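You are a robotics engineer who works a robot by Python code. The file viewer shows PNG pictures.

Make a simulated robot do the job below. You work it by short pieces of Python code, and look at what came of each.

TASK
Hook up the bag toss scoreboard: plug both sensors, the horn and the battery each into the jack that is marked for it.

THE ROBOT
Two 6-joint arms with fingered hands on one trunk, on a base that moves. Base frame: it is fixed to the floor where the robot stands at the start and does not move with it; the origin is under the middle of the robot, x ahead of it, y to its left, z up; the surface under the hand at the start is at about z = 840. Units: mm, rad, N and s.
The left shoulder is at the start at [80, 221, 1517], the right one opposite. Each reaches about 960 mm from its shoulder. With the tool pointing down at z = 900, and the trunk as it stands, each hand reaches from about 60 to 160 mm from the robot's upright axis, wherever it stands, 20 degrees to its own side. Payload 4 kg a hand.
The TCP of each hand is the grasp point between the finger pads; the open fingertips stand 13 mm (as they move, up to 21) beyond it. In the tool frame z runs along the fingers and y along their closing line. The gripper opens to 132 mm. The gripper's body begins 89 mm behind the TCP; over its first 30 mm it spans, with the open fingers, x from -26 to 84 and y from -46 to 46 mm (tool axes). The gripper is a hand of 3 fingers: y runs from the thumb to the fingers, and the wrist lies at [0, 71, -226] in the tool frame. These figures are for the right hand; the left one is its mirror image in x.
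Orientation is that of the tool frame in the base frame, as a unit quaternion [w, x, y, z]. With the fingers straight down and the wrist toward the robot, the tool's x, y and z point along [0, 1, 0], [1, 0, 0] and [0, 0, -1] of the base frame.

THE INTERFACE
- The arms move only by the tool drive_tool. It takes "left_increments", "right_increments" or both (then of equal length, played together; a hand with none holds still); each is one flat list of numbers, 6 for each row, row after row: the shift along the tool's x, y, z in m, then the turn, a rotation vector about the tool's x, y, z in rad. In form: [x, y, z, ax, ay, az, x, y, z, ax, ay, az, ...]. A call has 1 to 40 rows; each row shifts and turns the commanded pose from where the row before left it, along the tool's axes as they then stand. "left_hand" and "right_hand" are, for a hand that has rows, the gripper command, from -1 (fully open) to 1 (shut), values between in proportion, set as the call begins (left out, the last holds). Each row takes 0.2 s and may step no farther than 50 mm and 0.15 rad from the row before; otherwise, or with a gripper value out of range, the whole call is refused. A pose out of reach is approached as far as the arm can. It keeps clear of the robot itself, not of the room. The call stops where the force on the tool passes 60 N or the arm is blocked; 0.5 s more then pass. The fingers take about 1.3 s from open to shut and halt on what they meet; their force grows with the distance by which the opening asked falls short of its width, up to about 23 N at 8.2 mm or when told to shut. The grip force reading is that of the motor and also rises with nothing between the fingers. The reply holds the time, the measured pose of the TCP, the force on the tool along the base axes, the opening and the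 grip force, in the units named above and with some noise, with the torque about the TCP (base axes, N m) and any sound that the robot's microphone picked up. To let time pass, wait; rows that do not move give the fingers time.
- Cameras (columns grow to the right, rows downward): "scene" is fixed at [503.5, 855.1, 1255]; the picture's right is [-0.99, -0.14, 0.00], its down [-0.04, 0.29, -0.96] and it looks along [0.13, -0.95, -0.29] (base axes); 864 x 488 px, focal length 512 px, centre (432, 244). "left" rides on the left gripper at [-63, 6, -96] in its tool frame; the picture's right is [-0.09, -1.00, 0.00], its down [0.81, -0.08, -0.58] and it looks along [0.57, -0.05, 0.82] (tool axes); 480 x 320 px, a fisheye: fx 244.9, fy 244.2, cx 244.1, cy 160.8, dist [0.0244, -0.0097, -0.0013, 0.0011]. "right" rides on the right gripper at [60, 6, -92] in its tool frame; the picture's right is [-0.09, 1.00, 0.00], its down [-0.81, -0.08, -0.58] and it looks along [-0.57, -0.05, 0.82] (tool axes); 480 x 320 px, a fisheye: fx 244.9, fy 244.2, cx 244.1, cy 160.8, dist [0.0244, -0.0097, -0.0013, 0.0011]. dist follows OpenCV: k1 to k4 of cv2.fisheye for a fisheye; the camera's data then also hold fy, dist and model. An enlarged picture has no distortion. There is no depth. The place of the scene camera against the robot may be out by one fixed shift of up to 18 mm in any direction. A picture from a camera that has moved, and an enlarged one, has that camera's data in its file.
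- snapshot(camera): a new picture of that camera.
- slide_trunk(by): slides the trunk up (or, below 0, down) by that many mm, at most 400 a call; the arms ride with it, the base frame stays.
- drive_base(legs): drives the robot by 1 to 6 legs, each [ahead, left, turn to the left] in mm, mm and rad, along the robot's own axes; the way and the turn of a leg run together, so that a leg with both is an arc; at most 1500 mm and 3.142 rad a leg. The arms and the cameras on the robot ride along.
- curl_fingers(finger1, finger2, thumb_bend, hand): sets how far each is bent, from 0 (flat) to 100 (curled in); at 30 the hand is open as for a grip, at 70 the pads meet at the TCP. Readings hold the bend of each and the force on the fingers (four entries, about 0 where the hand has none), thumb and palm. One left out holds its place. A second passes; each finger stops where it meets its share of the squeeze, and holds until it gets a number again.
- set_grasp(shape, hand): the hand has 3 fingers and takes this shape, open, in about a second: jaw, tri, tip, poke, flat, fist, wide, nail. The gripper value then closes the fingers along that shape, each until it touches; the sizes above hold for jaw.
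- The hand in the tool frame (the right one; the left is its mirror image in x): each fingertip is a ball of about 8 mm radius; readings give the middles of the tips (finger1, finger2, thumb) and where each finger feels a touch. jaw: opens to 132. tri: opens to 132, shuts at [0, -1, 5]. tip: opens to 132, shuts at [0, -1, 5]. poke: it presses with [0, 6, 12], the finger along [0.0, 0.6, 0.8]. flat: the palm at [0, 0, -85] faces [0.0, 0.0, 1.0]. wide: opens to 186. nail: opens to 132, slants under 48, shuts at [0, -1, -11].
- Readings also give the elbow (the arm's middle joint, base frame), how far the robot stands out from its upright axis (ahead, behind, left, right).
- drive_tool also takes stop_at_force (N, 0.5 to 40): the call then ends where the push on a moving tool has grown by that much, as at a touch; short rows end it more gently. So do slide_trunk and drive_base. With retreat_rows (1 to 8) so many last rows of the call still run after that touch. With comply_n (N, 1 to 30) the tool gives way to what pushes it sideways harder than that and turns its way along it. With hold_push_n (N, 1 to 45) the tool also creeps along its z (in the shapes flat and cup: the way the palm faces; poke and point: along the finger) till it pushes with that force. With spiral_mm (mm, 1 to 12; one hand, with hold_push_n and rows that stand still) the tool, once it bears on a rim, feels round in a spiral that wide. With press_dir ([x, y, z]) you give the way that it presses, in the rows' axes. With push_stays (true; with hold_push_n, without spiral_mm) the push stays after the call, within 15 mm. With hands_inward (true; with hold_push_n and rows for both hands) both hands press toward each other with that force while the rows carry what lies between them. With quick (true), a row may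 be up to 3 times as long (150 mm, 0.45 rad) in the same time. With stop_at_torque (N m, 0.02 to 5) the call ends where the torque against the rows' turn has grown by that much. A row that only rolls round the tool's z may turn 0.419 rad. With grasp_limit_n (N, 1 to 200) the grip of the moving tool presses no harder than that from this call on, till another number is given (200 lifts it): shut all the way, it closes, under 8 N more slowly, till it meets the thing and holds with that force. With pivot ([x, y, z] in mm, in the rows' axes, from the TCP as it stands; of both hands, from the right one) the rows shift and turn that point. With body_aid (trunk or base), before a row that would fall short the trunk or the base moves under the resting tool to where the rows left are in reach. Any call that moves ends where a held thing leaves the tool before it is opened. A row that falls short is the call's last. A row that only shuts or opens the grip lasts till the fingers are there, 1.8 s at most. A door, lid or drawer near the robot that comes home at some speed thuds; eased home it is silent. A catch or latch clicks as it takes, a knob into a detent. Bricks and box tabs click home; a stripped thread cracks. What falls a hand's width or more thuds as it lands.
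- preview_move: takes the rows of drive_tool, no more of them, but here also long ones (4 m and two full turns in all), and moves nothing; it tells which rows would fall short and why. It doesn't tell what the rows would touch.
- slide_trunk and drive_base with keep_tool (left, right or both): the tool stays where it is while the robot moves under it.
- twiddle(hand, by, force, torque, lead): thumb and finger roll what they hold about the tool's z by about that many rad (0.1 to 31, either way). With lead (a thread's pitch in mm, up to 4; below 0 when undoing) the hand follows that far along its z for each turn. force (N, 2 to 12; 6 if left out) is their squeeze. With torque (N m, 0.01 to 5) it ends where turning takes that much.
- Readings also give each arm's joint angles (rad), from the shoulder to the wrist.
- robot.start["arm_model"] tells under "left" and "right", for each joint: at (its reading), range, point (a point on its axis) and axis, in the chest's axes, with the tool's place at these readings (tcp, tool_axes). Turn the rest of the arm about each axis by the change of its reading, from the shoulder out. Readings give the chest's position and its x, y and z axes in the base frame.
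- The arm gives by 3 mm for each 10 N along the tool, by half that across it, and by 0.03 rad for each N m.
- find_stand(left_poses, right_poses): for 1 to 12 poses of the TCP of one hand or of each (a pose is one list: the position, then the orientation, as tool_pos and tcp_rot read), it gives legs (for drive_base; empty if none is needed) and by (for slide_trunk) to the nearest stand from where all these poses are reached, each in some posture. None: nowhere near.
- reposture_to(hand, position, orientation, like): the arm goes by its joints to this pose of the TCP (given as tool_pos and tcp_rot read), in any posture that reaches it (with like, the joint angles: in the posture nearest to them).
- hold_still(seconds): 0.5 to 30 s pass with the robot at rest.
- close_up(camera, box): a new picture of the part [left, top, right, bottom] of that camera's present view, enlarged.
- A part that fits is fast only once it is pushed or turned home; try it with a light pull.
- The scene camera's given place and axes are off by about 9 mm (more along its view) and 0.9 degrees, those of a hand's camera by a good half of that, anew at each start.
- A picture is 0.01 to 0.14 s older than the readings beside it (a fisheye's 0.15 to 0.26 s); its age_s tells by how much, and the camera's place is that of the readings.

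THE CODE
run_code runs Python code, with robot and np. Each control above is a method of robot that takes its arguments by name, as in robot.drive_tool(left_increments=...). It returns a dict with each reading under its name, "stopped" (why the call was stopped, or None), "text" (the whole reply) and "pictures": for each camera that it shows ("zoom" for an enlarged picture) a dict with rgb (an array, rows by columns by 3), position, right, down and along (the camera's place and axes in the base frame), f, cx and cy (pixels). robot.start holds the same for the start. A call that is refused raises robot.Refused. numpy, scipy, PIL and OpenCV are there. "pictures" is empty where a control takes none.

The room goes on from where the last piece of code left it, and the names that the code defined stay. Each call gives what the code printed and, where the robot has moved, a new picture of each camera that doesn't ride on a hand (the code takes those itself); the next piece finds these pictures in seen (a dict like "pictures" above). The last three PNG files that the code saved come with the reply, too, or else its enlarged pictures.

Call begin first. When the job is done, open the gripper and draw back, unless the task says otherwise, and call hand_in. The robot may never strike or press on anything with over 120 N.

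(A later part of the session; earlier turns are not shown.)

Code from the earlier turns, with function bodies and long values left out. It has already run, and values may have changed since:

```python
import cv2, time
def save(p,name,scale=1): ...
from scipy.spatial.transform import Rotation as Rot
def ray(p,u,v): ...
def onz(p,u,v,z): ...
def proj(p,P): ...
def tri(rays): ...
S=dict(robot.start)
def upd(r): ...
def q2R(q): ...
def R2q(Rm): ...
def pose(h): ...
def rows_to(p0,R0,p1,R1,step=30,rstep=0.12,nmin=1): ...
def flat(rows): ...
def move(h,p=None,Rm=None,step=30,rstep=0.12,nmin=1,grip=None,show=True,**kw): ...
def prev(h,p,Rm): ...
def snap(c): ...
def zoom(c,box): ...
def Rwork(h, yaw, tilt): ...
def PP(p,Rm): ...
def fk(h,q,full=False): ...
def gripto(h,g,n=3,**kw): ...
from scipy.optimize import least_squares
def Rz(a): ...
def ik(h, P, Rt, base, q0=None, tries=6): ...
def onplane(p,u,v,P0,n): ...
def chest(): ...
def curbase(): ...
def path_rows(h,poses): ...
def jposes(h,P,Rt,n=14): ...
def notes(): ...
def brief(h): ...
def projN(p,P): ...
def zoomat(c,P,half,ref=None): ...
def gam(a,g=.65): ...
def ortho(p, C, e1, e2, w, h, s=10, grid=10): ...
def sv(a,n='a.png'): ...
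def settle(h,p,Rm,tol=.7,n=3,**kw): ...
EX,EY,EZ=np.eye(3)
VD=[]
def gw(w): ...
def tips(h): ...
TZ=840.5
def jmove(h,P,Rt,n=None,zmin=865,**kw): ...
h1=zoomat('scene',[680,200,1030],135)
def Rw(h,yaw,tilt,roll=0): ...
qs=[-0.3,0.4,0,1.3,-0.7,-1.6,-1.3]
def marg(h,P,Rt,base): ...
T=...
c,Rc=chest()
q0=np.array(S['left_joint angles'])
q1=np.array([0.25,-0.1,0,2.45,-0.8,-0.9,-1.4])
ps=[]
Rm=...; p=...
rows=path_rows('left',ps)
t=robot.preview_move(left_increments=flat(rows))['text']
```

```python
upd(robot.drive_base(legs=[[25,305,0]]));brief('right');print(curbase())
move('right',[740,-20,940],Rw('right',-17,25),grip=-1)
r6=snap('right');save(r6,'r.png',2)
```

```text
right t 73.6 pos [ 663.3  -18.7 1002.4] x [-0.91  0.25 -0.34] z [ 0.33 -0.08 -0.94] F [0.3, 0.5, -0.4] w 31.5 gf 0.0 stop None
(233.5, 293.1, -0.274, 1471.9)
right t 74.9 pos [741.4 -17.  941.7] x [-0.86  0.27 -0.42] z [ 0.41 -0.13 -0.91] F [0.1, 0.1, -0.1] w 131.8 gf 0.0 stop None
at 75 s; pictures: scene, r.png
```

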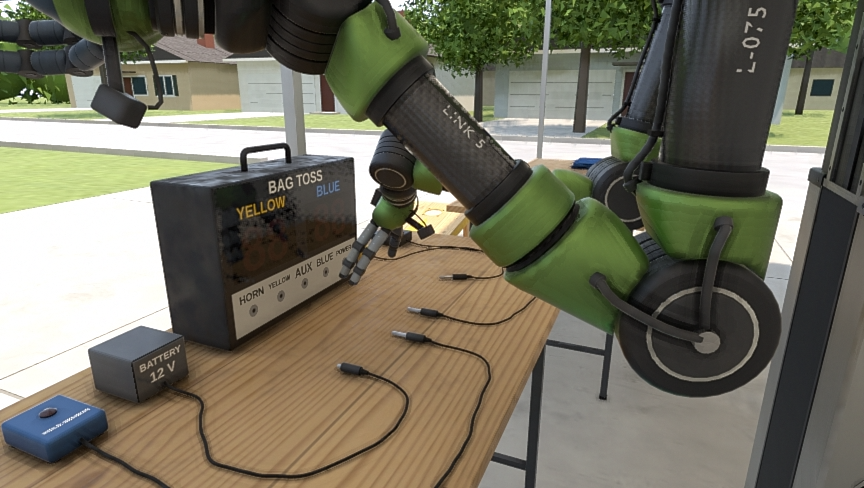

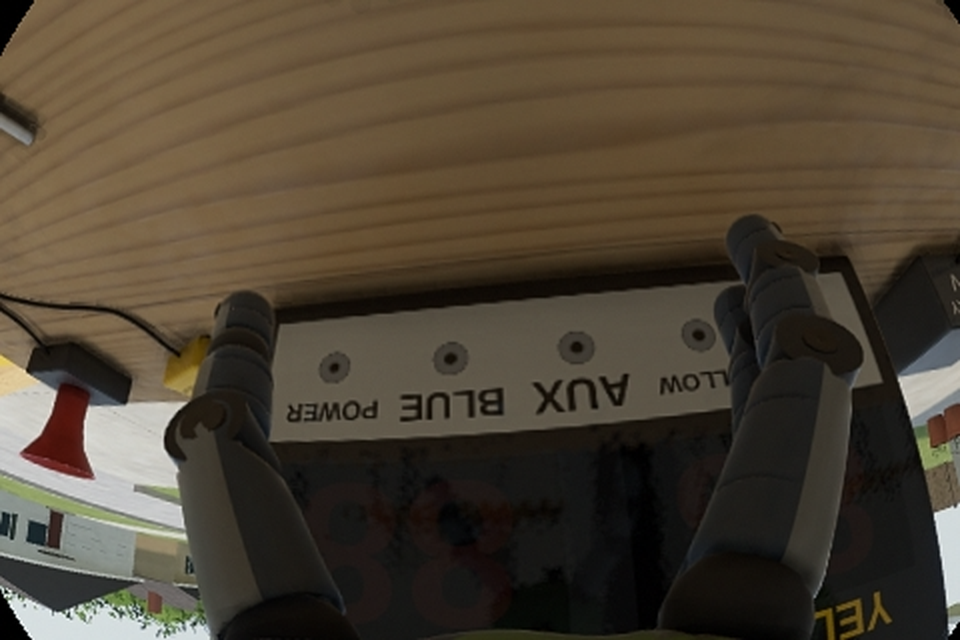

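```python
NAMES=['POWER','BLUE','AUX','YELLOW','HORN']
J0=np.array([[836,-161,888.]])+np.arange(5)[:,None]*np.array([19.8,65,0])
dI=np.array([.956,-.293,0]);dL=np.array([.293,.956,0])
CAL=[]
plan=[(2,100,0,900,-17,15,0),(2,110,20,940,-17,45,0),(1,100,0,890,8,25,0),(3,120,-10,900,-42,30,0),(3,90,30,900,-17,25,-20),(1,100,-20,915,-17,25,25),(0,90,20,885,-17,10,0),(4,100,-20,900,-17,35,0),(2,150,0,900,-17,50,0)]
for j,back,lat,z,yaw,tilt,roll in plan:
    P=J0[j]-dI*back+dL*lat;P[2]=z+max(0,abs(roll)-10)*1.5
    r=jmove('right',P,Rw('right',yaw,tilt,roll),n=8,zmin=870)
    if r is None:continue
    upd(robot.hold_still(seconds=.6));ref=snap('right')
    for k in range(5):
        u,v=proj(ref,J0[k])
        if 45<u<435 and 40<v<280:
            z_=zoomat('right',J0[k],40,ref);CAL.append((len(CAL),k,z_,ref))
print(len(CAL))
th=[cv2.putText(cv2.resize(gam(c[2]['rgb']),(160,160)),f'{c[0]}:{c[1]}',(2,14),0,.5,(255,0,0),1) for c in CAL]
while len(th)%8:th.append(th[0]*0)
sv(np.vstack([np.hstack(th[i:i+8]) for i in range(0,len(th),8)]))
```

```text
right t 77.0 pos [780.2  -2.5 899.3] x [-0.93  0.28 -0.26] z [ 0.25 -0.07 -0.97] F [0.5, 0.7, 0.0] w 131.8 gf 0.2 stop None
right t 80.4 pos [776.4  19.7 939.5] x [-0.68  0.21 -0.7 ] z [ 0.67 -0.21 -0.71] F [-0.9, -0.8, -1.6] w 131.8 gf 0.0 stop None
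right t 83.3 pos [758.5 -67.7 889.3] x [-0.9  -0.13 -0.42] z [ 0.42  0.06 -0.91] F [0.8, -0.3, -0.1] w 131.8 gf 0.0 stop None
right t 86.0 pos [779.8  61.4 900.8] x [-0.64  0.58 -0.5 ] z [ 0.37 -0.34 -0.87] F [-0.1, -0.2, -0.9] w 131.8 gf 0.1 stop None
right t 88.7 pos [816.6  87.  914.3] x [-0.91  0.13 -0.39] z [ 0.31 -0.42 -0.85] F [0.0, -0.2, -0.7] w 131.8 gf 0.0 stop None
right t 91.5 pos [755.2 -86.2 937.9] x [-0.82  0.43 -0.38] z [ 0.52  0.24 -0.82] F [0.1, 0.0, -0.4] w 131.8 gf 0.1 stop None
right t 94.3 pos [ 756.4 -113.3  883.8] x [-0.94  0.28 -0.17] z [ 0.17 -0.05 -0.98] F [-0.8, 0.0, 1.1] w 131.8 gf 0.1 stop None
right t 97.2 pos [812.  106.8 903. ] x [-0.78  0.24 -0.57] z [ 0.55 -0.17 -0.82] F [-0.2, -0.5, 0.8] w 131.8 gf 0.0 stop None
right t 100.0 pos [734.3  14.8 898.2] x [-0.62  0.18 -0.77] z [ 0.73 -0.22 -0.64] F [-0.8, 0.7, 0.0] w 131.8 gf 0.1 stop None
42
at 101 s; pictures: scene, a.png
```

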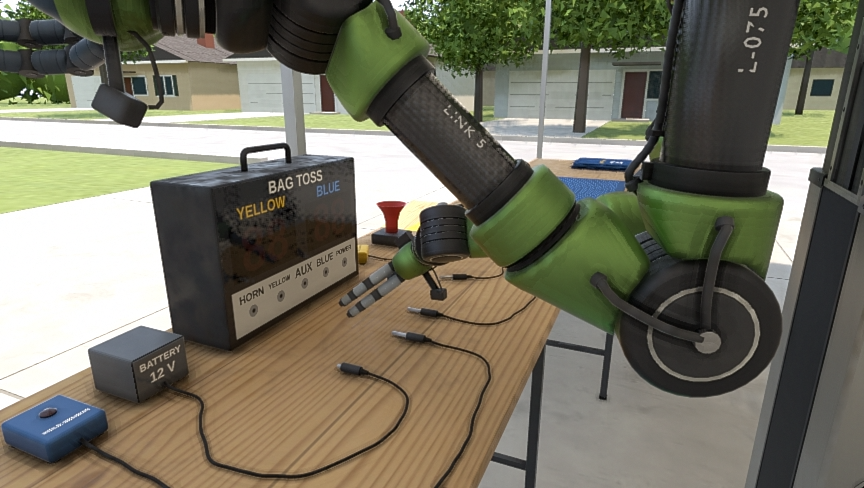

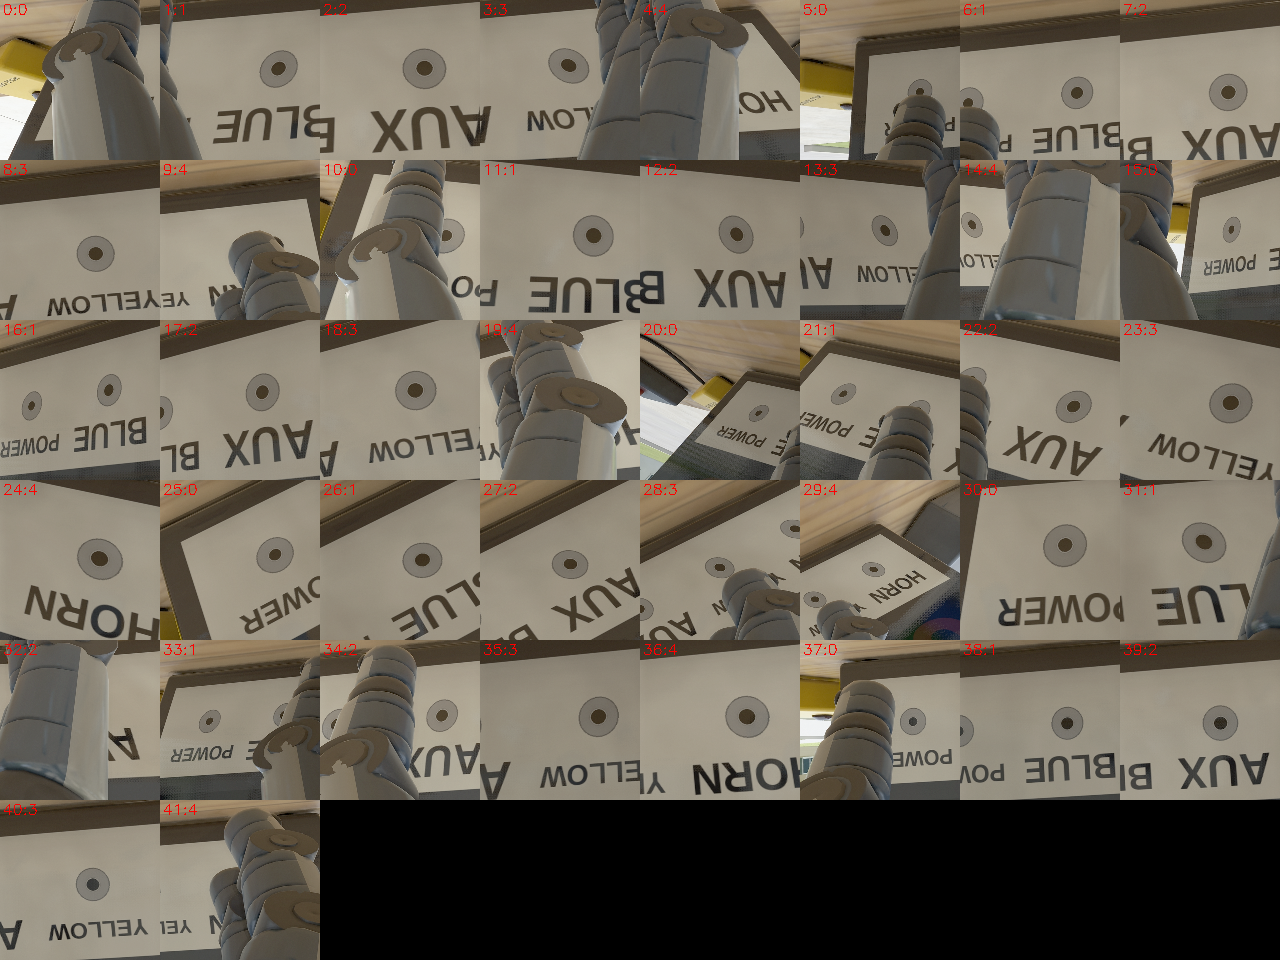

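```python
seeds={1:(278,68),2:(424,68),3:(568,65),6:(1077,92),7:(1228,92),8:(95,253),11:(593,235),12:(736,234),13:(885,230),15:(1231,229),16:(109,390),17:(262,392),18:(415,390),20:(759,413),22:(1073,406),23:(1231,402),24:(99,558),25:(275,554),26:(422,559),27:(570,564),28:(719,567),29:(873,569),30:(1065,545),31:(1204,542),33:(209,721),34:(442,715),35:(598,717),36:(747,716),37:(913,721),38:(1067,723),39:(1220,723),40:(92,884)}
def blob(img,u,v,r=30):
    g=cv2.GaussianBlur(np.asarray(img).astype(np.float32).mean(2),(0,0),1.)
    u0,v0=int(u),int(v);sub=g[v0-r:v0+r+1,u0-r:u0+r+1]
    lo=np.median(g[v0-2:v0+3,u0-2:u0+3]);hi=np.percentile(sub,55)
    n,lab=cv2.connectedComponents((sub<(lo+hi)/2).astype(np.uint8));m=lab==lab[r,r]
    ys,xs=np.nonzero(m);return xs.mean()+u0-r+.5,ys.mean()+v0-r+.5,m.sum()
OBS=[]
for i,(u,v) in seeds.items():
    z_=CAL[i][2];uu,vv,ar=blob(z_['rgb'],(u%160)*3+1,(v%160)*3+1);OBS.append((i,CAL[i][1],z_,uu,vv,ar))
def corr(p,x):
    Rc=np.column_stack([p['right'],p['down'],p['along']]);Rn=Rc@Rot.from_rotvec(x[3:6]).as_matrix()
    q=dict(p);q['position']=np.array(p['position'])+Rc@x[:3];q['right'],q['down'],q['along']=Rn.T;return q
def res(x):
    out=[]
    for i,k,z_,u,v,ar in OBS:
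        o,d=ray(corr(z_,x),u,v);w=x[6+3*k:9+3*k]-o;out+=list(w-d*(w@d))
    return np.array(out)
sol=least_squares(res,np.r_[np.zeros(6),J0.ravel()],loss='soft_l1',f_scale=.5,x_scale=np.r_[1,1,1,.01,.01,.01,np.ones(15)])
XR=sol.x[:6];JK=sol.x[6:].reshape(5,3);print(XR[:3],np.degrees(XR[3:]));print(JK,np.diff(JK,axis=0))
print([(o[0],o[5],round(float(e),2)) for o,e in zip(OBS,np.linalg.norm(res(sol.x).reshape(-1,3),axis=1))])
print(np.sqrt(np.diag(np.linalg.inv(sol.jac.T@sol.jac)))*.3)
print('ref',[ (c[3]['along']@c[2]['along']) for c in CAL[:6]])
```

```text
[ -6.66   0.58 -17.81] [-0.22  0.22  0.24]
[[ 841.71 -160.13  890.95]
 [ 858.19  -91.52  892.51]
 [ 877.36  -23.99  892.35]
 [ 895.12   43.7   892.85]
 [ 912.41  110.92  893.32]] [[16.48 68.61  1.57]
 [19.18 67.53 -0.16]
 [17.76 67.69  0.5 ]
 [17.28 67.21  0.47]]
[(1, np.int64(1317), 0.43), (2, np.int64(1636), 0.42), (3, np.int64(1340), 0.53), (6, np.int64(985), 0.94), (7, np.int64(1325), 0.84), (8, np.int64(1298), 0.69), (11, np.int64(1606), 0.65), (12, np.int64(1221), 0.86), (13, np.int64(727), 0.78), (15, np.int64(313), 0.73), (16, np.int64(747), 1.85), (17, np.int64(1180), 1.25), (18, np.int64(1532), 1.66), (20, np.int64(213), 0.26), (22, np.int64(1052), 0.17), (23, np.int64(1633), 0.15), (24, np.int64(1752), 0.44), (25, np.int64(953), 0.65), (26, np.int64(1351), 0.15), (27, np.int64(988), 0.03), (28, np.int64(580), 0.03), (29, np.int64(314), 0.22), (30, np.int64(1327), 0.44), (31, np.int64(1706), 0.71), (33, np.int64(339), 44.06), (34, np.int64(930), 0.42), (35, np.int64(1529), 0.8), (36, np.int64(1740), 0.65), (37, np.int64(517), 1.33), (38, np.int64(997), 0.58), (39, np.int64(1155), 0.64), (40, np.int64(1064), 0.19)]
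[0.78 0.96 0.5  0.   0.   0.   0.84 0.57 0.47 0.59 0.42 0.45 0.42 0.45
 0.42 0.5  0.49 0.46 0.92 0.54 0.62]
ref [np.float64(0.9998123600000001), np.float64(0.9998123600000001), np.float64(0.9998123600000001), np.float64(0.9998123600000001), np.float64(0.9998123600000001), np.float64(1.0002273300000002)]
at 101 s; pictures: none, as the robot has not moved
```

```python
OBS=[(i,0 if i==33 else k,z_,u,v,ar) for i,k,z_,u,v,ar in OBS]
def res2(x,fs=True):
    out=[]
    for i,k,z_,u,v,ar in OBS:
        q=corr(z_,x)
        if fs:q['f']=q['f']*(1+x[21])
        o,d=ray(q,u,v);w=x[6+3*k:9+3*k]-o;out+=list(w-d*(w@d))
    return np.array(out)
for fs in(False,True):
    sol=least_squares(res2,np.r_[np.zeros(6),J0.ravel(),0],args=(fs,),loss='soft_l1',f_scale=.5,x_scale=np.r_[1,1,1,.01,.01,.01,np.ones(15),.01])
    x=sol.x;print(fs,sol.cost,x[:3],np.degrees(x[3:6]),x[21]);print(x[6:21].reshape(5,3))
    print(np.linalg.norm(res2(x,fs).reshape(-1,3),axis=1))
print([(k,v) for k,v in CAL[1][2].items() if k not in('rgb','tp')],[(k,v) for k,v in CAL[1][3].items() if k not in('rgb','tp')])
ref=snap('right');im=cv2.resize(gam(ref['rgb']),None,fx=3,fy=3,interpolation=cv2.INTER_CUBIC)
for q,col in((ref,(255,0,0)),(corr(ref,XR),(0,255,0))):
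    for t in tips('right'):
        u,v=proj(q,t);cv2.circle(im,(int(u*3),int(v*3)),int(3*245*8/np.linalg.norm(t-q['position'])),col,1)
sv(im)
```

```text
False 5.758566753525759 [ -5.33   0.47 -18.57] [-0.25 -0.04  0.22] 0.0
[[ 840.94 -159.55  891.59]
 [ 858.91  -91.41  892.31]
 [ 877.15  -23.73  892.56]
 [ 895.27   44.    892.87]
 [ 913.05  111.29  893.09]]
[0.05 0.19 0.36 0.58 0.69 0.62 0.87 0.88 0.81 0.78 1.18 1.32 1.7  0.16
 0.19 0.21 0.51 0.41 0.08 0.06 0.09 0.17 0.26 0.45 0.35 0.5  0.87 0.62
 1.35 1.16 0.73 0.29]
True 5.7570737971962895 [ -5.35   0.47 -18.98] [-0.25 -0.04  0.22] 0.001960148241790473
[[ 841.03 -159.57  891.54]
 [ 858.93  -91.4   892.3 ]
 [ 877.17  -23.73  892.55]
 [ 895.3    43.99  892.85]
 [ 913.11  111.29  893.06]]
[0.05 0.19 0.35 0.59 0.7  0.63 0.87 0.88 0.8  0.81 1.21 1.32 1.7  0.15
 0.2  0.21 0.52 0.41 0.09 0.07 0.09 0.16 0.25 0.44 0.34 0.5  0.86 0.62
 1.33 1.14 0.73 0.3 ]
[('position', array([703.8,  24.3, 972.4])), ('right', array([0.37, 0.93, 0.03])), ('down', array([ 0.59, -0.26,  0.77])), ('along', array([ 0.72, -0.27, -0.64])), ('f', 1239.1), ('cx', 623.1), ('cy', -134.4), ('age_s', 0.16), ('cam', 'right')] [('position', array([703.8,  24.3, 972.4])), ('right', array([0.37, 0.93, 0.03])), ('down', array([ 0.59, -0.26,  0.77])), ('along', array([ 0.72, -0.27, -0.64])), ('f', 244.9), ('cx', 244.1), ('cy', 160.8), ('fy', 244.2), ('dist', array([ 0.02, -0.01, -0.  ,  0.  ])), ('model', 'fisheye'), ('age_s', 0.16)]
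at 101 s; pictures: a.png
```

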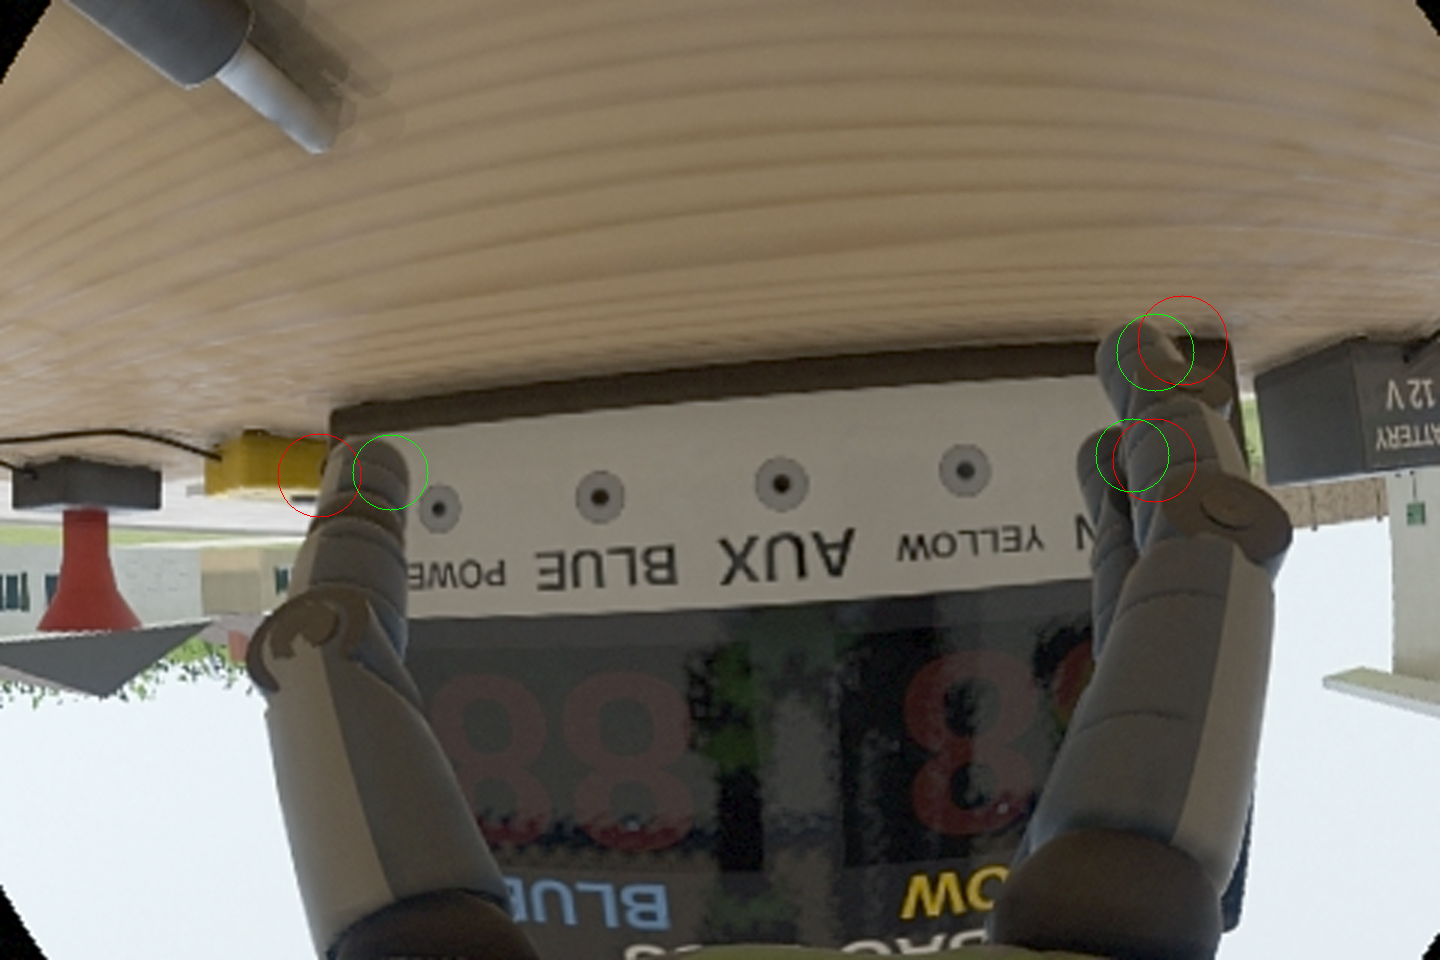

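```python
jmove('right',[720,-100,930],Rw('right',-15,15))
FT=[];ims=[]
for g in(-1,gw(16)):
    gripto('right',g,8);upd(robot.hold_still(seconds=.5));ref=snap('right');print(S['right_fingertips'])
    for t in tips('right'):
        z_=zoomat('right',t,40,corr(ref,XR));FT.append((z_,t))
        im=gam(z_['rgb']).copy();q=corr(z_,[-2,0.5,-18.5,0,0,0]);q=corr(z_,np.r_[-2,0.5,-18.5,XR[3:]])
        w=t-q['position'];w/=np.linalg.norm(w);a1=np.cross(w,EZ);a1/=np.linalg.norm(a1);a2=np.cross(w,a1)
        for a in np.linspace(0,6.28,40):
            u,v=proj(q,t+8*(a1*np.cos(a)+a2*np.sin(a)));cv2.circle(im,(int(u),int(v)),1,(0,255,0),-1)
        ims.append(im)
sv(np.vstack([np.hstack(ims[:3]),np.hstack(ims[3:])]))
```

```text
right t 103.6 pos [ 719.6 -102.5  932.1] x [-0.93  0.25 -0.26] z [ 0.26 -0.06 -0.96] F [-0.5, 0.8, 0.2] w 131.8 gf 0.0 stop None
[[12.2, 73.5, 4.9], [-11.6, 73.6, 5.4], [-0.4, -75.4, 4.3]]
[[11.7, 15.6, 4.2], [-10.9, 16.3, 5.2], [0.0, -17.0, 3.7]]
at 110 s; pictures: scene, a.png
```

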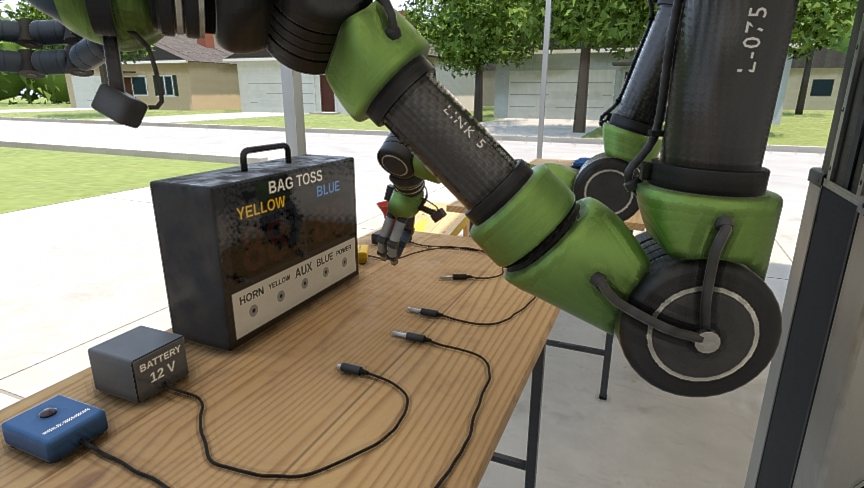

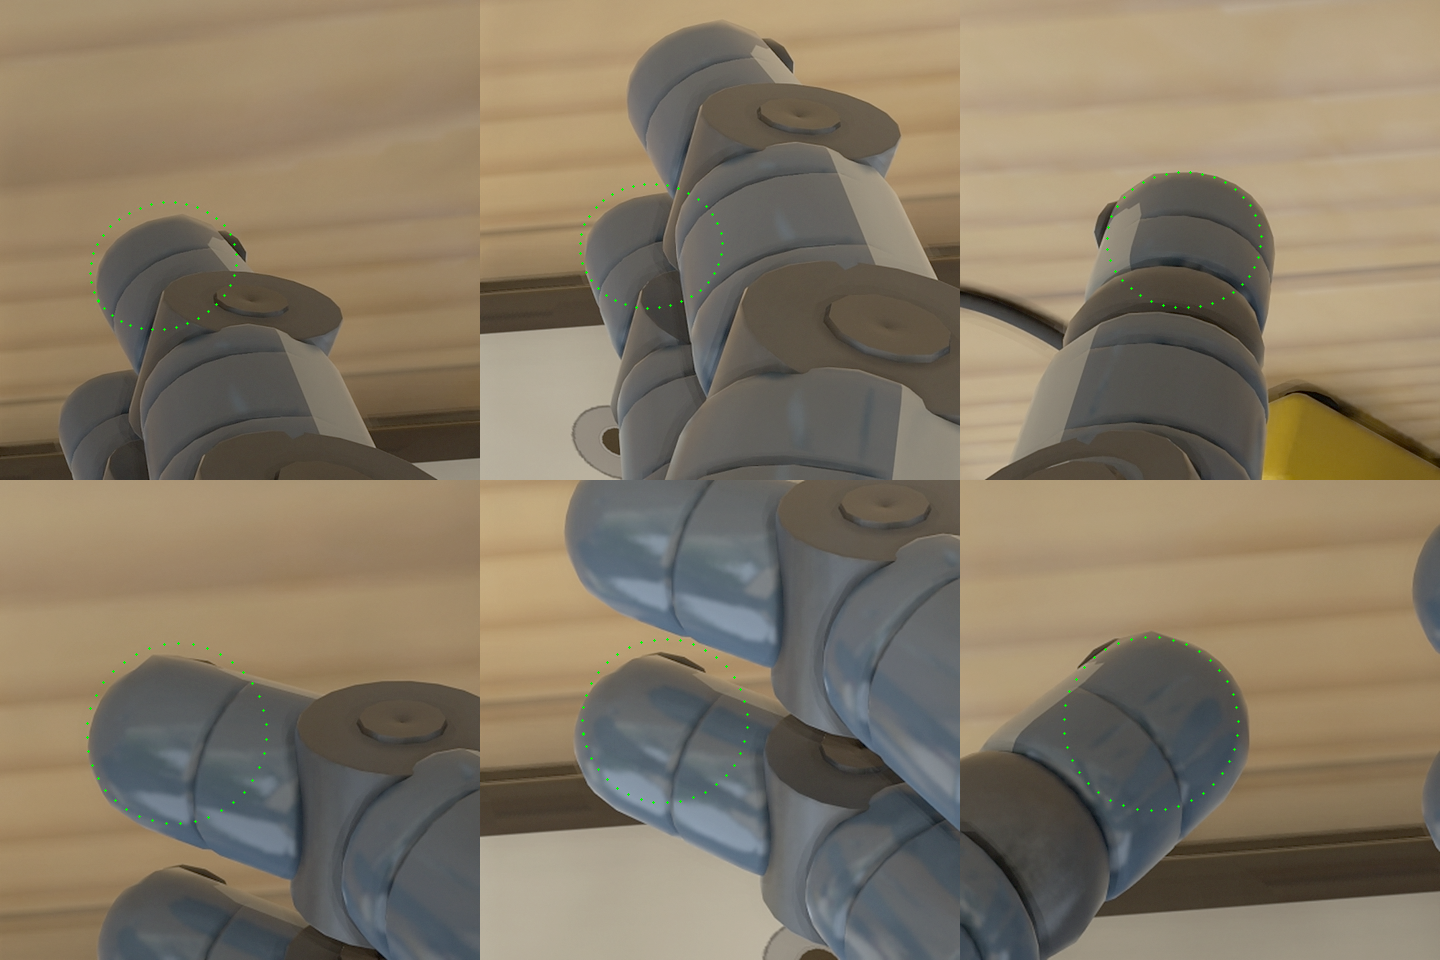

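```python
fto=[(171,277),(172,254),(232,241),(179,258),(181,249),(197,242)]
def jacks(x):
    return np.array(x[6:9])+np.arange(-2,3)[:,None]*x[9]*np.array([np.sin(x[10]),np.cos(x[10]),x[11]])
def res3(x):
    out=[];Jx=jacks(x)
    for i,k,z_,u,v,ar in OBS:
        o,d=ray(corr(z_,x),u,v);w=Jx[k]-o;out+=list(w-d*(w@d))
    for (z_,t),(u,v) in zip(FT,fto):
        o,d=ray(corr(z_,x),u,v);w=t-o;out+=list(1.5*(w-d*(w@d)))
    out.append(x[11]*1000)
    return np.array(out)
sol=least_squares(res3,np.r_[XR,JK[2],70,.26,0],x_scale=np.r_[1,1,1,.01,.01,.01,1,1,1,1,.01,.01])
x=sol.x;XR=x[:6];JK=jacks(x);print(x[:3],np.degrees(x[3:6]),x[9],np.degrees(x[10]),x[11]);print(JK)
print(np.linalg.norm(res3(x)[:-1].reshape(-1,3),axis=1))
YAWB=-np.degrees(x[10]);dI=Rz(np.radians(YAWB))@EX;dL=Rz(np.radians(YAWB))@EY
sv(np.vstack([ortho(corr(v,XR),[610,-220,847],EX,EY,110,50,8) for v in VD]))
sv(np.hstack([ortho(corr(CAL[i][2],XR),JK[CAL[i][1]],-dL,EZ,30,30,14,grid=5) for i in(30,11,23)]),'b.png')
```

```text
[ -0.87   0.08 -18.56] [-0.19 -0.45  0.01] 70.07776007076673 15.242767120013331 -5.651947618108344e-05
[[ 840.94 -156.21  892.08]
 [ 859.36  -88.6   892.07]
 [ 877.79  -20.98  892.07]
 [ 896.21   46.63  892.07]
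 [ 914.64  114.24  892.06]]
[0.44 0.22 0.09 0.68 0.75 0.69 0.7  0.85 0.93 1.23 1.3  1.43 1.55 0.52
 0.74 0.88 1.01 1.08 0.93 0.81 0.66 0.47 0.72 0.93 0.32 0.41 0.67 0.84
 1.7  1.42 1.01 0.65 1.19 0.8  0.4  0.41 1.23 0.94]
at 110 s; pictures: a.png, b.png
```

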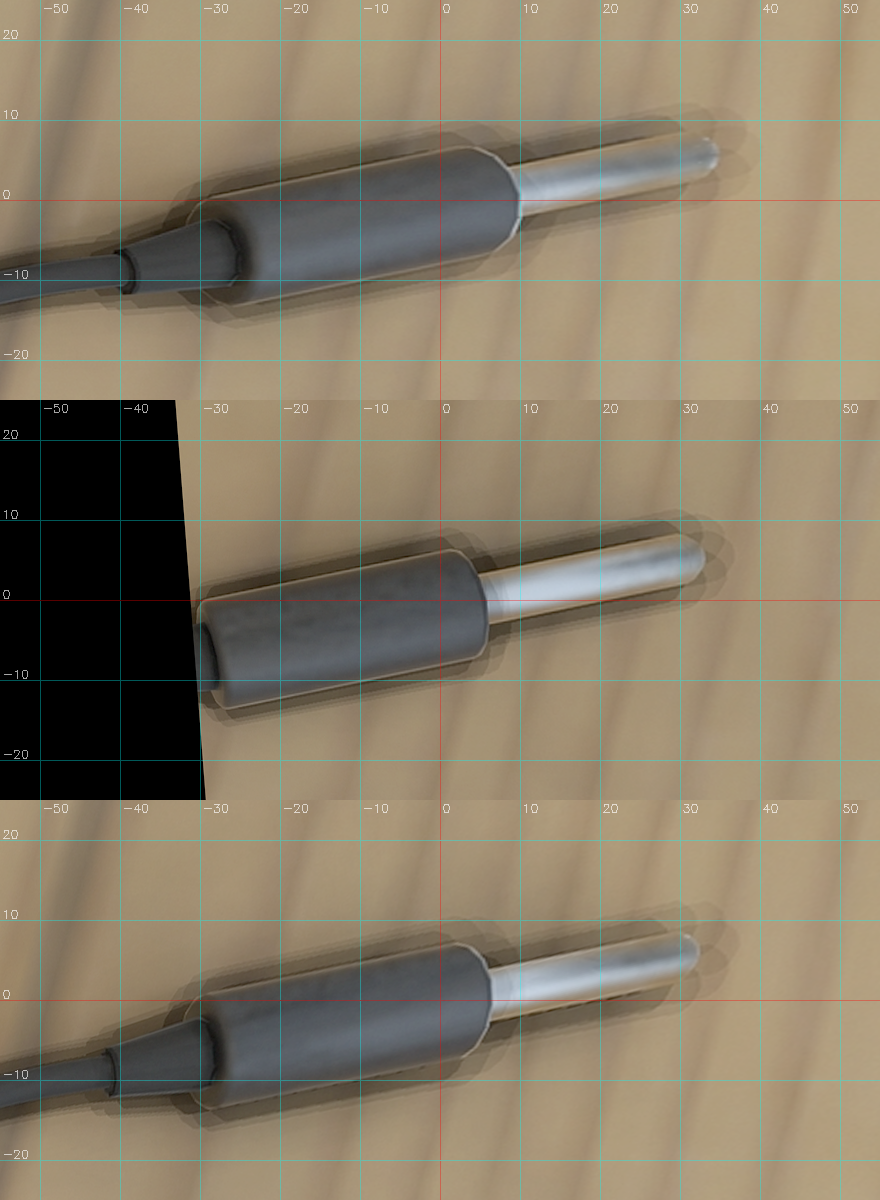

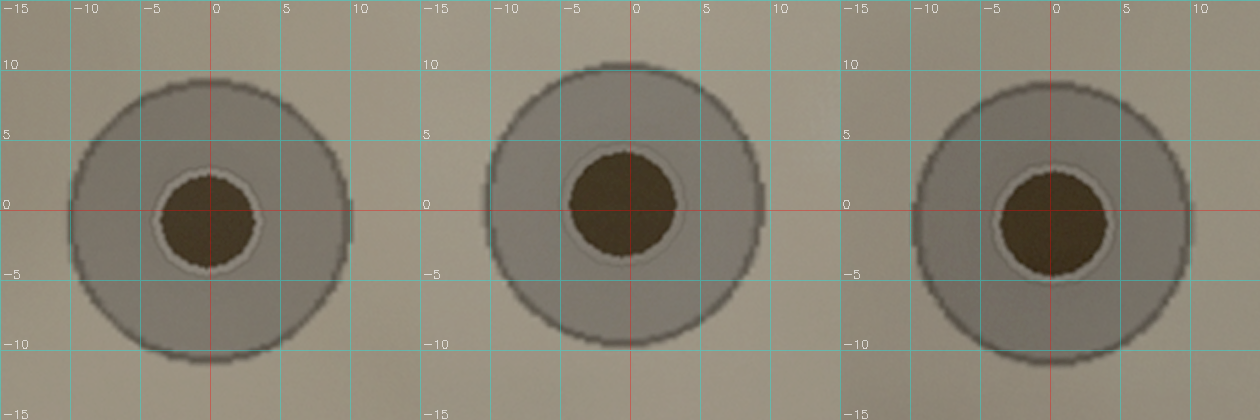

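```python
def cz(P,half=55):
    ref=snap('right');return corr(zoomat('right',P,half,corr(ref,XR)),XR)
def dirv(yaw):return Rz(np.radians(yaw))@EX
def topview(F,yaw,half=65,w=100,h=44,s=9):
    v=cz(F-dirv(yaw)*5,half);d=dirv(yaw);return ortho(v,F,d,np.cross(EZ,d),w,h,s,grid=5),v
Fd=np.array([613.5,-220.3,TZ+6.5]);yd=11.3
G=Fd-dirv(yd)*19.7;G[2]=885
jmove('right',G+[0,0,30],Rw('right',yd,8),right_hand=gw(30))
settle('right',G,Rw('right',yd,8))
a,v=topview(Fd,yd)
G[2]=868;settle('right',G,Rw('right',yd,8))
b,v=topview(Fd,yd);sv(np.vstack([a,b]));sv(gam(v['rgb']),'b.png')
```

```text
right t 113.0 pos [ 595.2 -223.2  914.9] x [-0.97 -0.2  -0.14] z [ 0.14  0.03 -0.99] F [0.3, 0.2, -0.5] w 29.2 gf 0.1 stop None
right t 116.8 pos [ 593.9 -224.1  885.4] x [-0.97 -0.19 -0.14] z [ 0.14  0.03 -0.99] F [0.6, 0.2, -1.0] w 29.2 gf 0.0 stop None
right t 121.2 pos [ 593.6 -224.3  866.1] x [-0.97 -0.19 -0.13] z [ 0.13  0.04 -0.99] F [0.4, -0.3, 0.1] w 29.2 gf 0.0 stop None
at 121 s; pictures: scene, a.png, b.png
```

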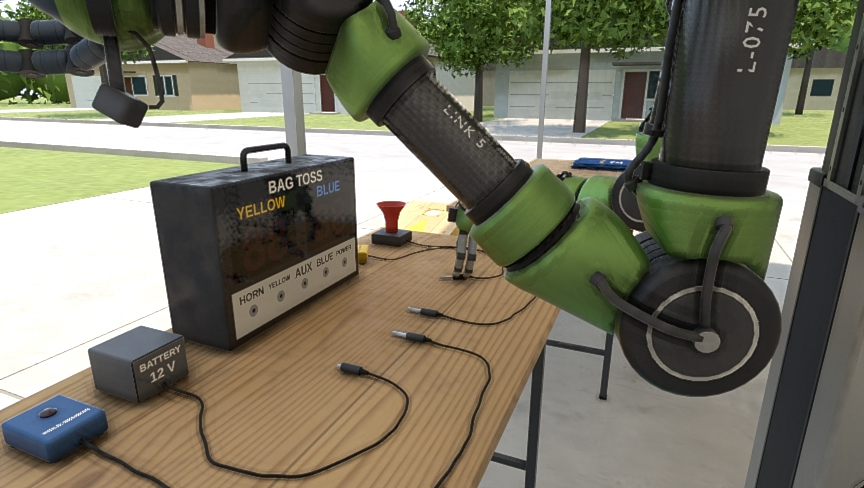

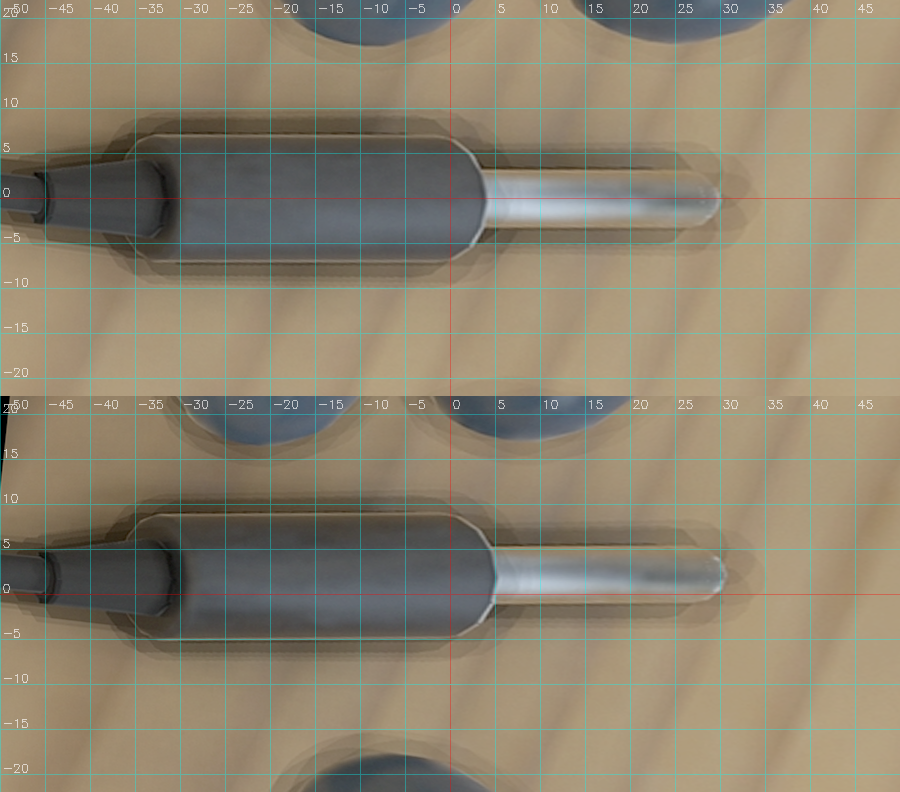

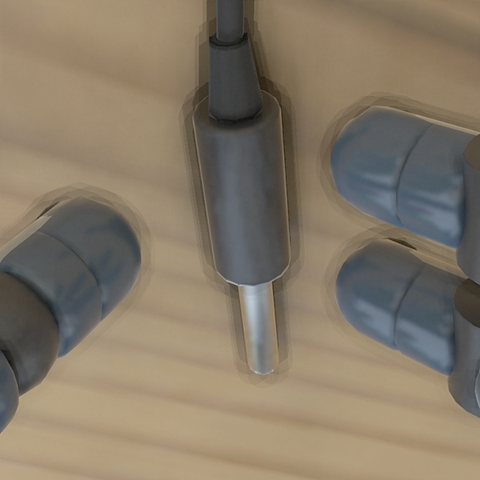

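```python
def shift(d,step=20,n=None,grip=None,h='right',tail=0,show=True,**kw):
    p0,R0=pose(h);d=np.array(d,float);n=n or max(1,int(np.ceil(np.linalg.norm(d)/step)))
    a={h+'_increments':flat([list(R0.T@d/n/1000)+[0,0,0]]*n+[[0]*6]*tail)}
    if grip is not None:a[h+'_hand']=grip
    r=upd(robot.drive_tool(**a,**kw))
    if show:brief(h)
    return r
def fing(h='right'):print('  tips',S[h+'_fingertips'],'ff',S[h+'_finger forces'],'touch',S.get(h+'_touch') if h+'_touch' in S['text'] else None,'meanF',S.get(h+'_mean force') if h+'_mean force' in S['text'] else None,'T',S[h+'_ft_torque'])
def toolpt(t):
    p,Rm=pose('right');return p+Rm@np.array(t,float)
def look(tag='a.png',sh=14):
    v=cz(toolpt([-12,0,8]),60);s_=zoomat('scene',toolpt([-12,0,8]),sh+8);s_=zoomat('scene',toolpt([-12,0,8]),40) if sh==0 else s_
    sv(np.hstack([cv2.resize(gam(v['rgb']),(732,732),interpolation=cv2.INTER_CUBIC),cv2.resize(gam(s_['rgb'],.8),(1296,732),interpolation=cv2.INTER_CUBIC)]),tag);return v,s_
shift(np.cross(EZ,dirv(yd))*1.8,grip=gw(24),n=3)
shift([0,0,-14],step=1,stop_at_force=2);fing()
gripto('right',1,2,grasp_limit_n=14);upd(robot.hold_still(seconds=1));brief('right');fing()
v,s_=look()
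```

```text
right t 122.2 pos [ 592.3 -223.   868.7] x [-0.97 -0.19 -0.13] z [ 0.13  0.04 -0.99] F [-1.4, 0.5, -0.8] w 24.8 gf 0.2 stop None
right t 125.6 pos [ 592.8 -223.8  856. ] x [-0.97 -0.19 -0.13] z [ 0.13  0.04 -0.99] F [-0.2, 1.4, 0.3] w 24.6 gf 0.1 stop stopped in row 14 (right hand): the force on the tool changed by as much as was asked; the commanded pose now lies on the row's line, as far along as the tool got
   >> stopped in row 14 (right hand): the force on the tool changed by as much as was asked; the commanded pose now lies on the row's line, as far along as the tool got
  tips [[12.0, 19.3, 4.8], [-12.8, 20.7, 5.6], [-0.4, -21.6, 3.4]] ff [0.1, 0.0, 0.1, 0.1, 0.0, 0.0] touch None meanF None T [0.0, 0.04, 0.0]
right t 128.7 pos [ 594.8 -222.5  857.1] x [-0.97 -0.19 -0.13] z [ 0.13  0.04 -0.99] F [0.4, 0.6, 0.2] w 7.7 gf 13.8 stop None
  tips [[11.4, 11.0, 4.6], [-11.4, 11.4, 5.0], [0.6, -12.4, 3.7]] ff [6.9, 5.5, 0.0, 0.1, 12.0, 0.0] touch [[11.2, 6.0, 6.2], [-11.0, 5.7, 8.1], [1.1, -6.0, 5.6]] meanF [-0.08, -0.13, 0.02] T [0.0, -0.01, -0.01]
at 129 s; pictures: scene
```

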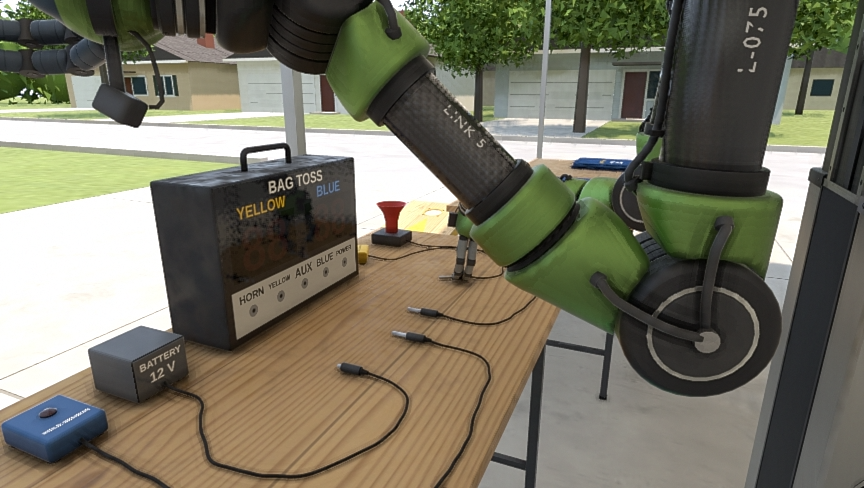

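View /workdir/runs/start0/a.png

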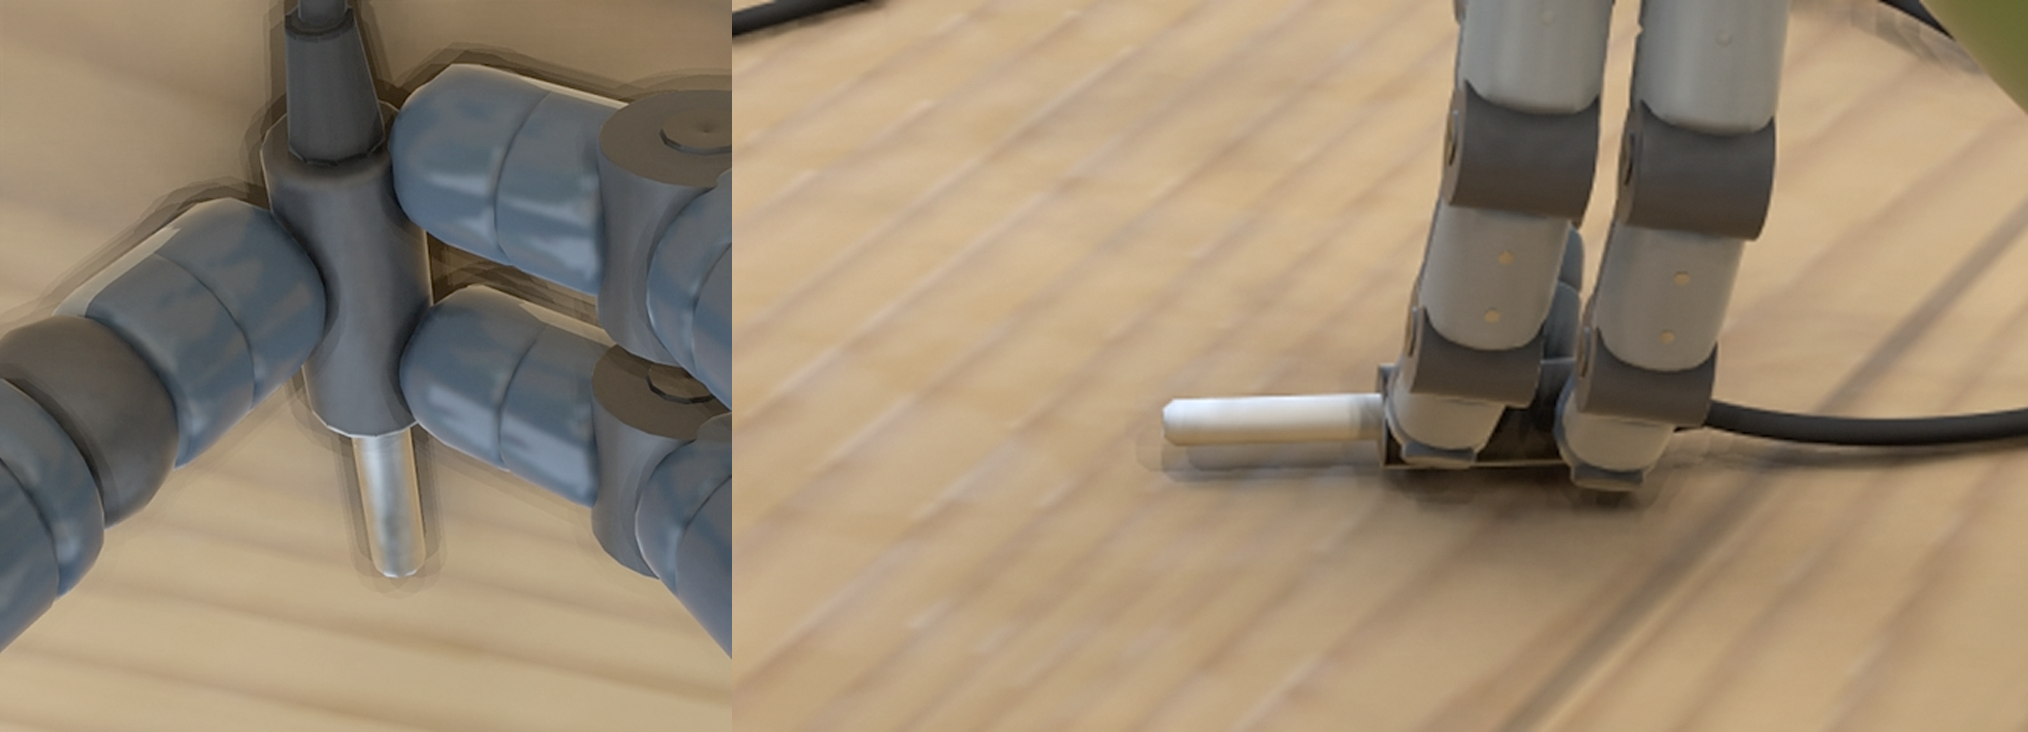

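```python
BOX=[185,95,305,215]
def hz(box=None):
    z_=zoom('right',box or BOX);z_['tp']=pose('right');return corr(z_,XR)
def look(tag='a.png',sh=22):
    v=hz();s_=zoomat('scene',toolpt([-20,0,8]),sh)
    sv(np.hstack([cv2.resize(gam(v['rgb']),(640,640),interpolation=cv2.INTER_CUBIC),cv2.resize(gam(s_['rgb'],.8),(1133,640),interpolation=cv2.INTER_CUBIC)]),tag);return v,s_
h0=hz()
shift([0,0,10],step=2);fing()
shift([0,0,35],step=6,tail=4);fing()
h1,s1=look()
sv(np.hstack([gam(h0['rgb']),gam(h1['rgb']),cv2.addWeighted(gam(h0['rgb']),.5,gam(h1['rgb']),.5,0)]),'b.png')
```

```text
right t 130.3 pos [ 594.1 -221.8  866.8] x [-0.97 -0.19 -0.13] z [ 0.13  0.04 -0.99] F [0.0, -0.1, 0.8] w 6.9 gf 13.7 stop None
  tips [[11.4, 11.0, 4.6], [-11.8, 9.9, 5.1], [0.7, -12.7, 3.6]] ff [6.6, 5.1, 0.1, 0.1, 11.5, 0.0] touch [[11.8, 5.6, 6.4], [-11.2, 5.1, 8.0], [1.9, -7.4, 7.7]] meanF None T [-0.01, 0.0, -0.03]
right t 132.4 pos [ 593.7 -223.   901.1] x [-0.97 -0.19 -0.13] z [ 0.13  0.04 -0.99] F [0.1, -0.4, -0.4] w 6.8 gf 13.8 stop None
  tips [[11.4, 11.0, 4.6], [-11.8, 9.9, 5.1], [0.7, -12.7, 3.6]] ff [6.5, 5.1, 0.0, 0.1, 11.4, 0.1] touch [[11.5, 4.9, 6.1], [-11.3, 4.9, 7.8], [0.9, -7.3, 7.7]] meanF [-0.05, 0.09, -0.25] T [-0.01, 0.0, -0.02]
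at 132 s; pictures: scene, a.png, b.png
```

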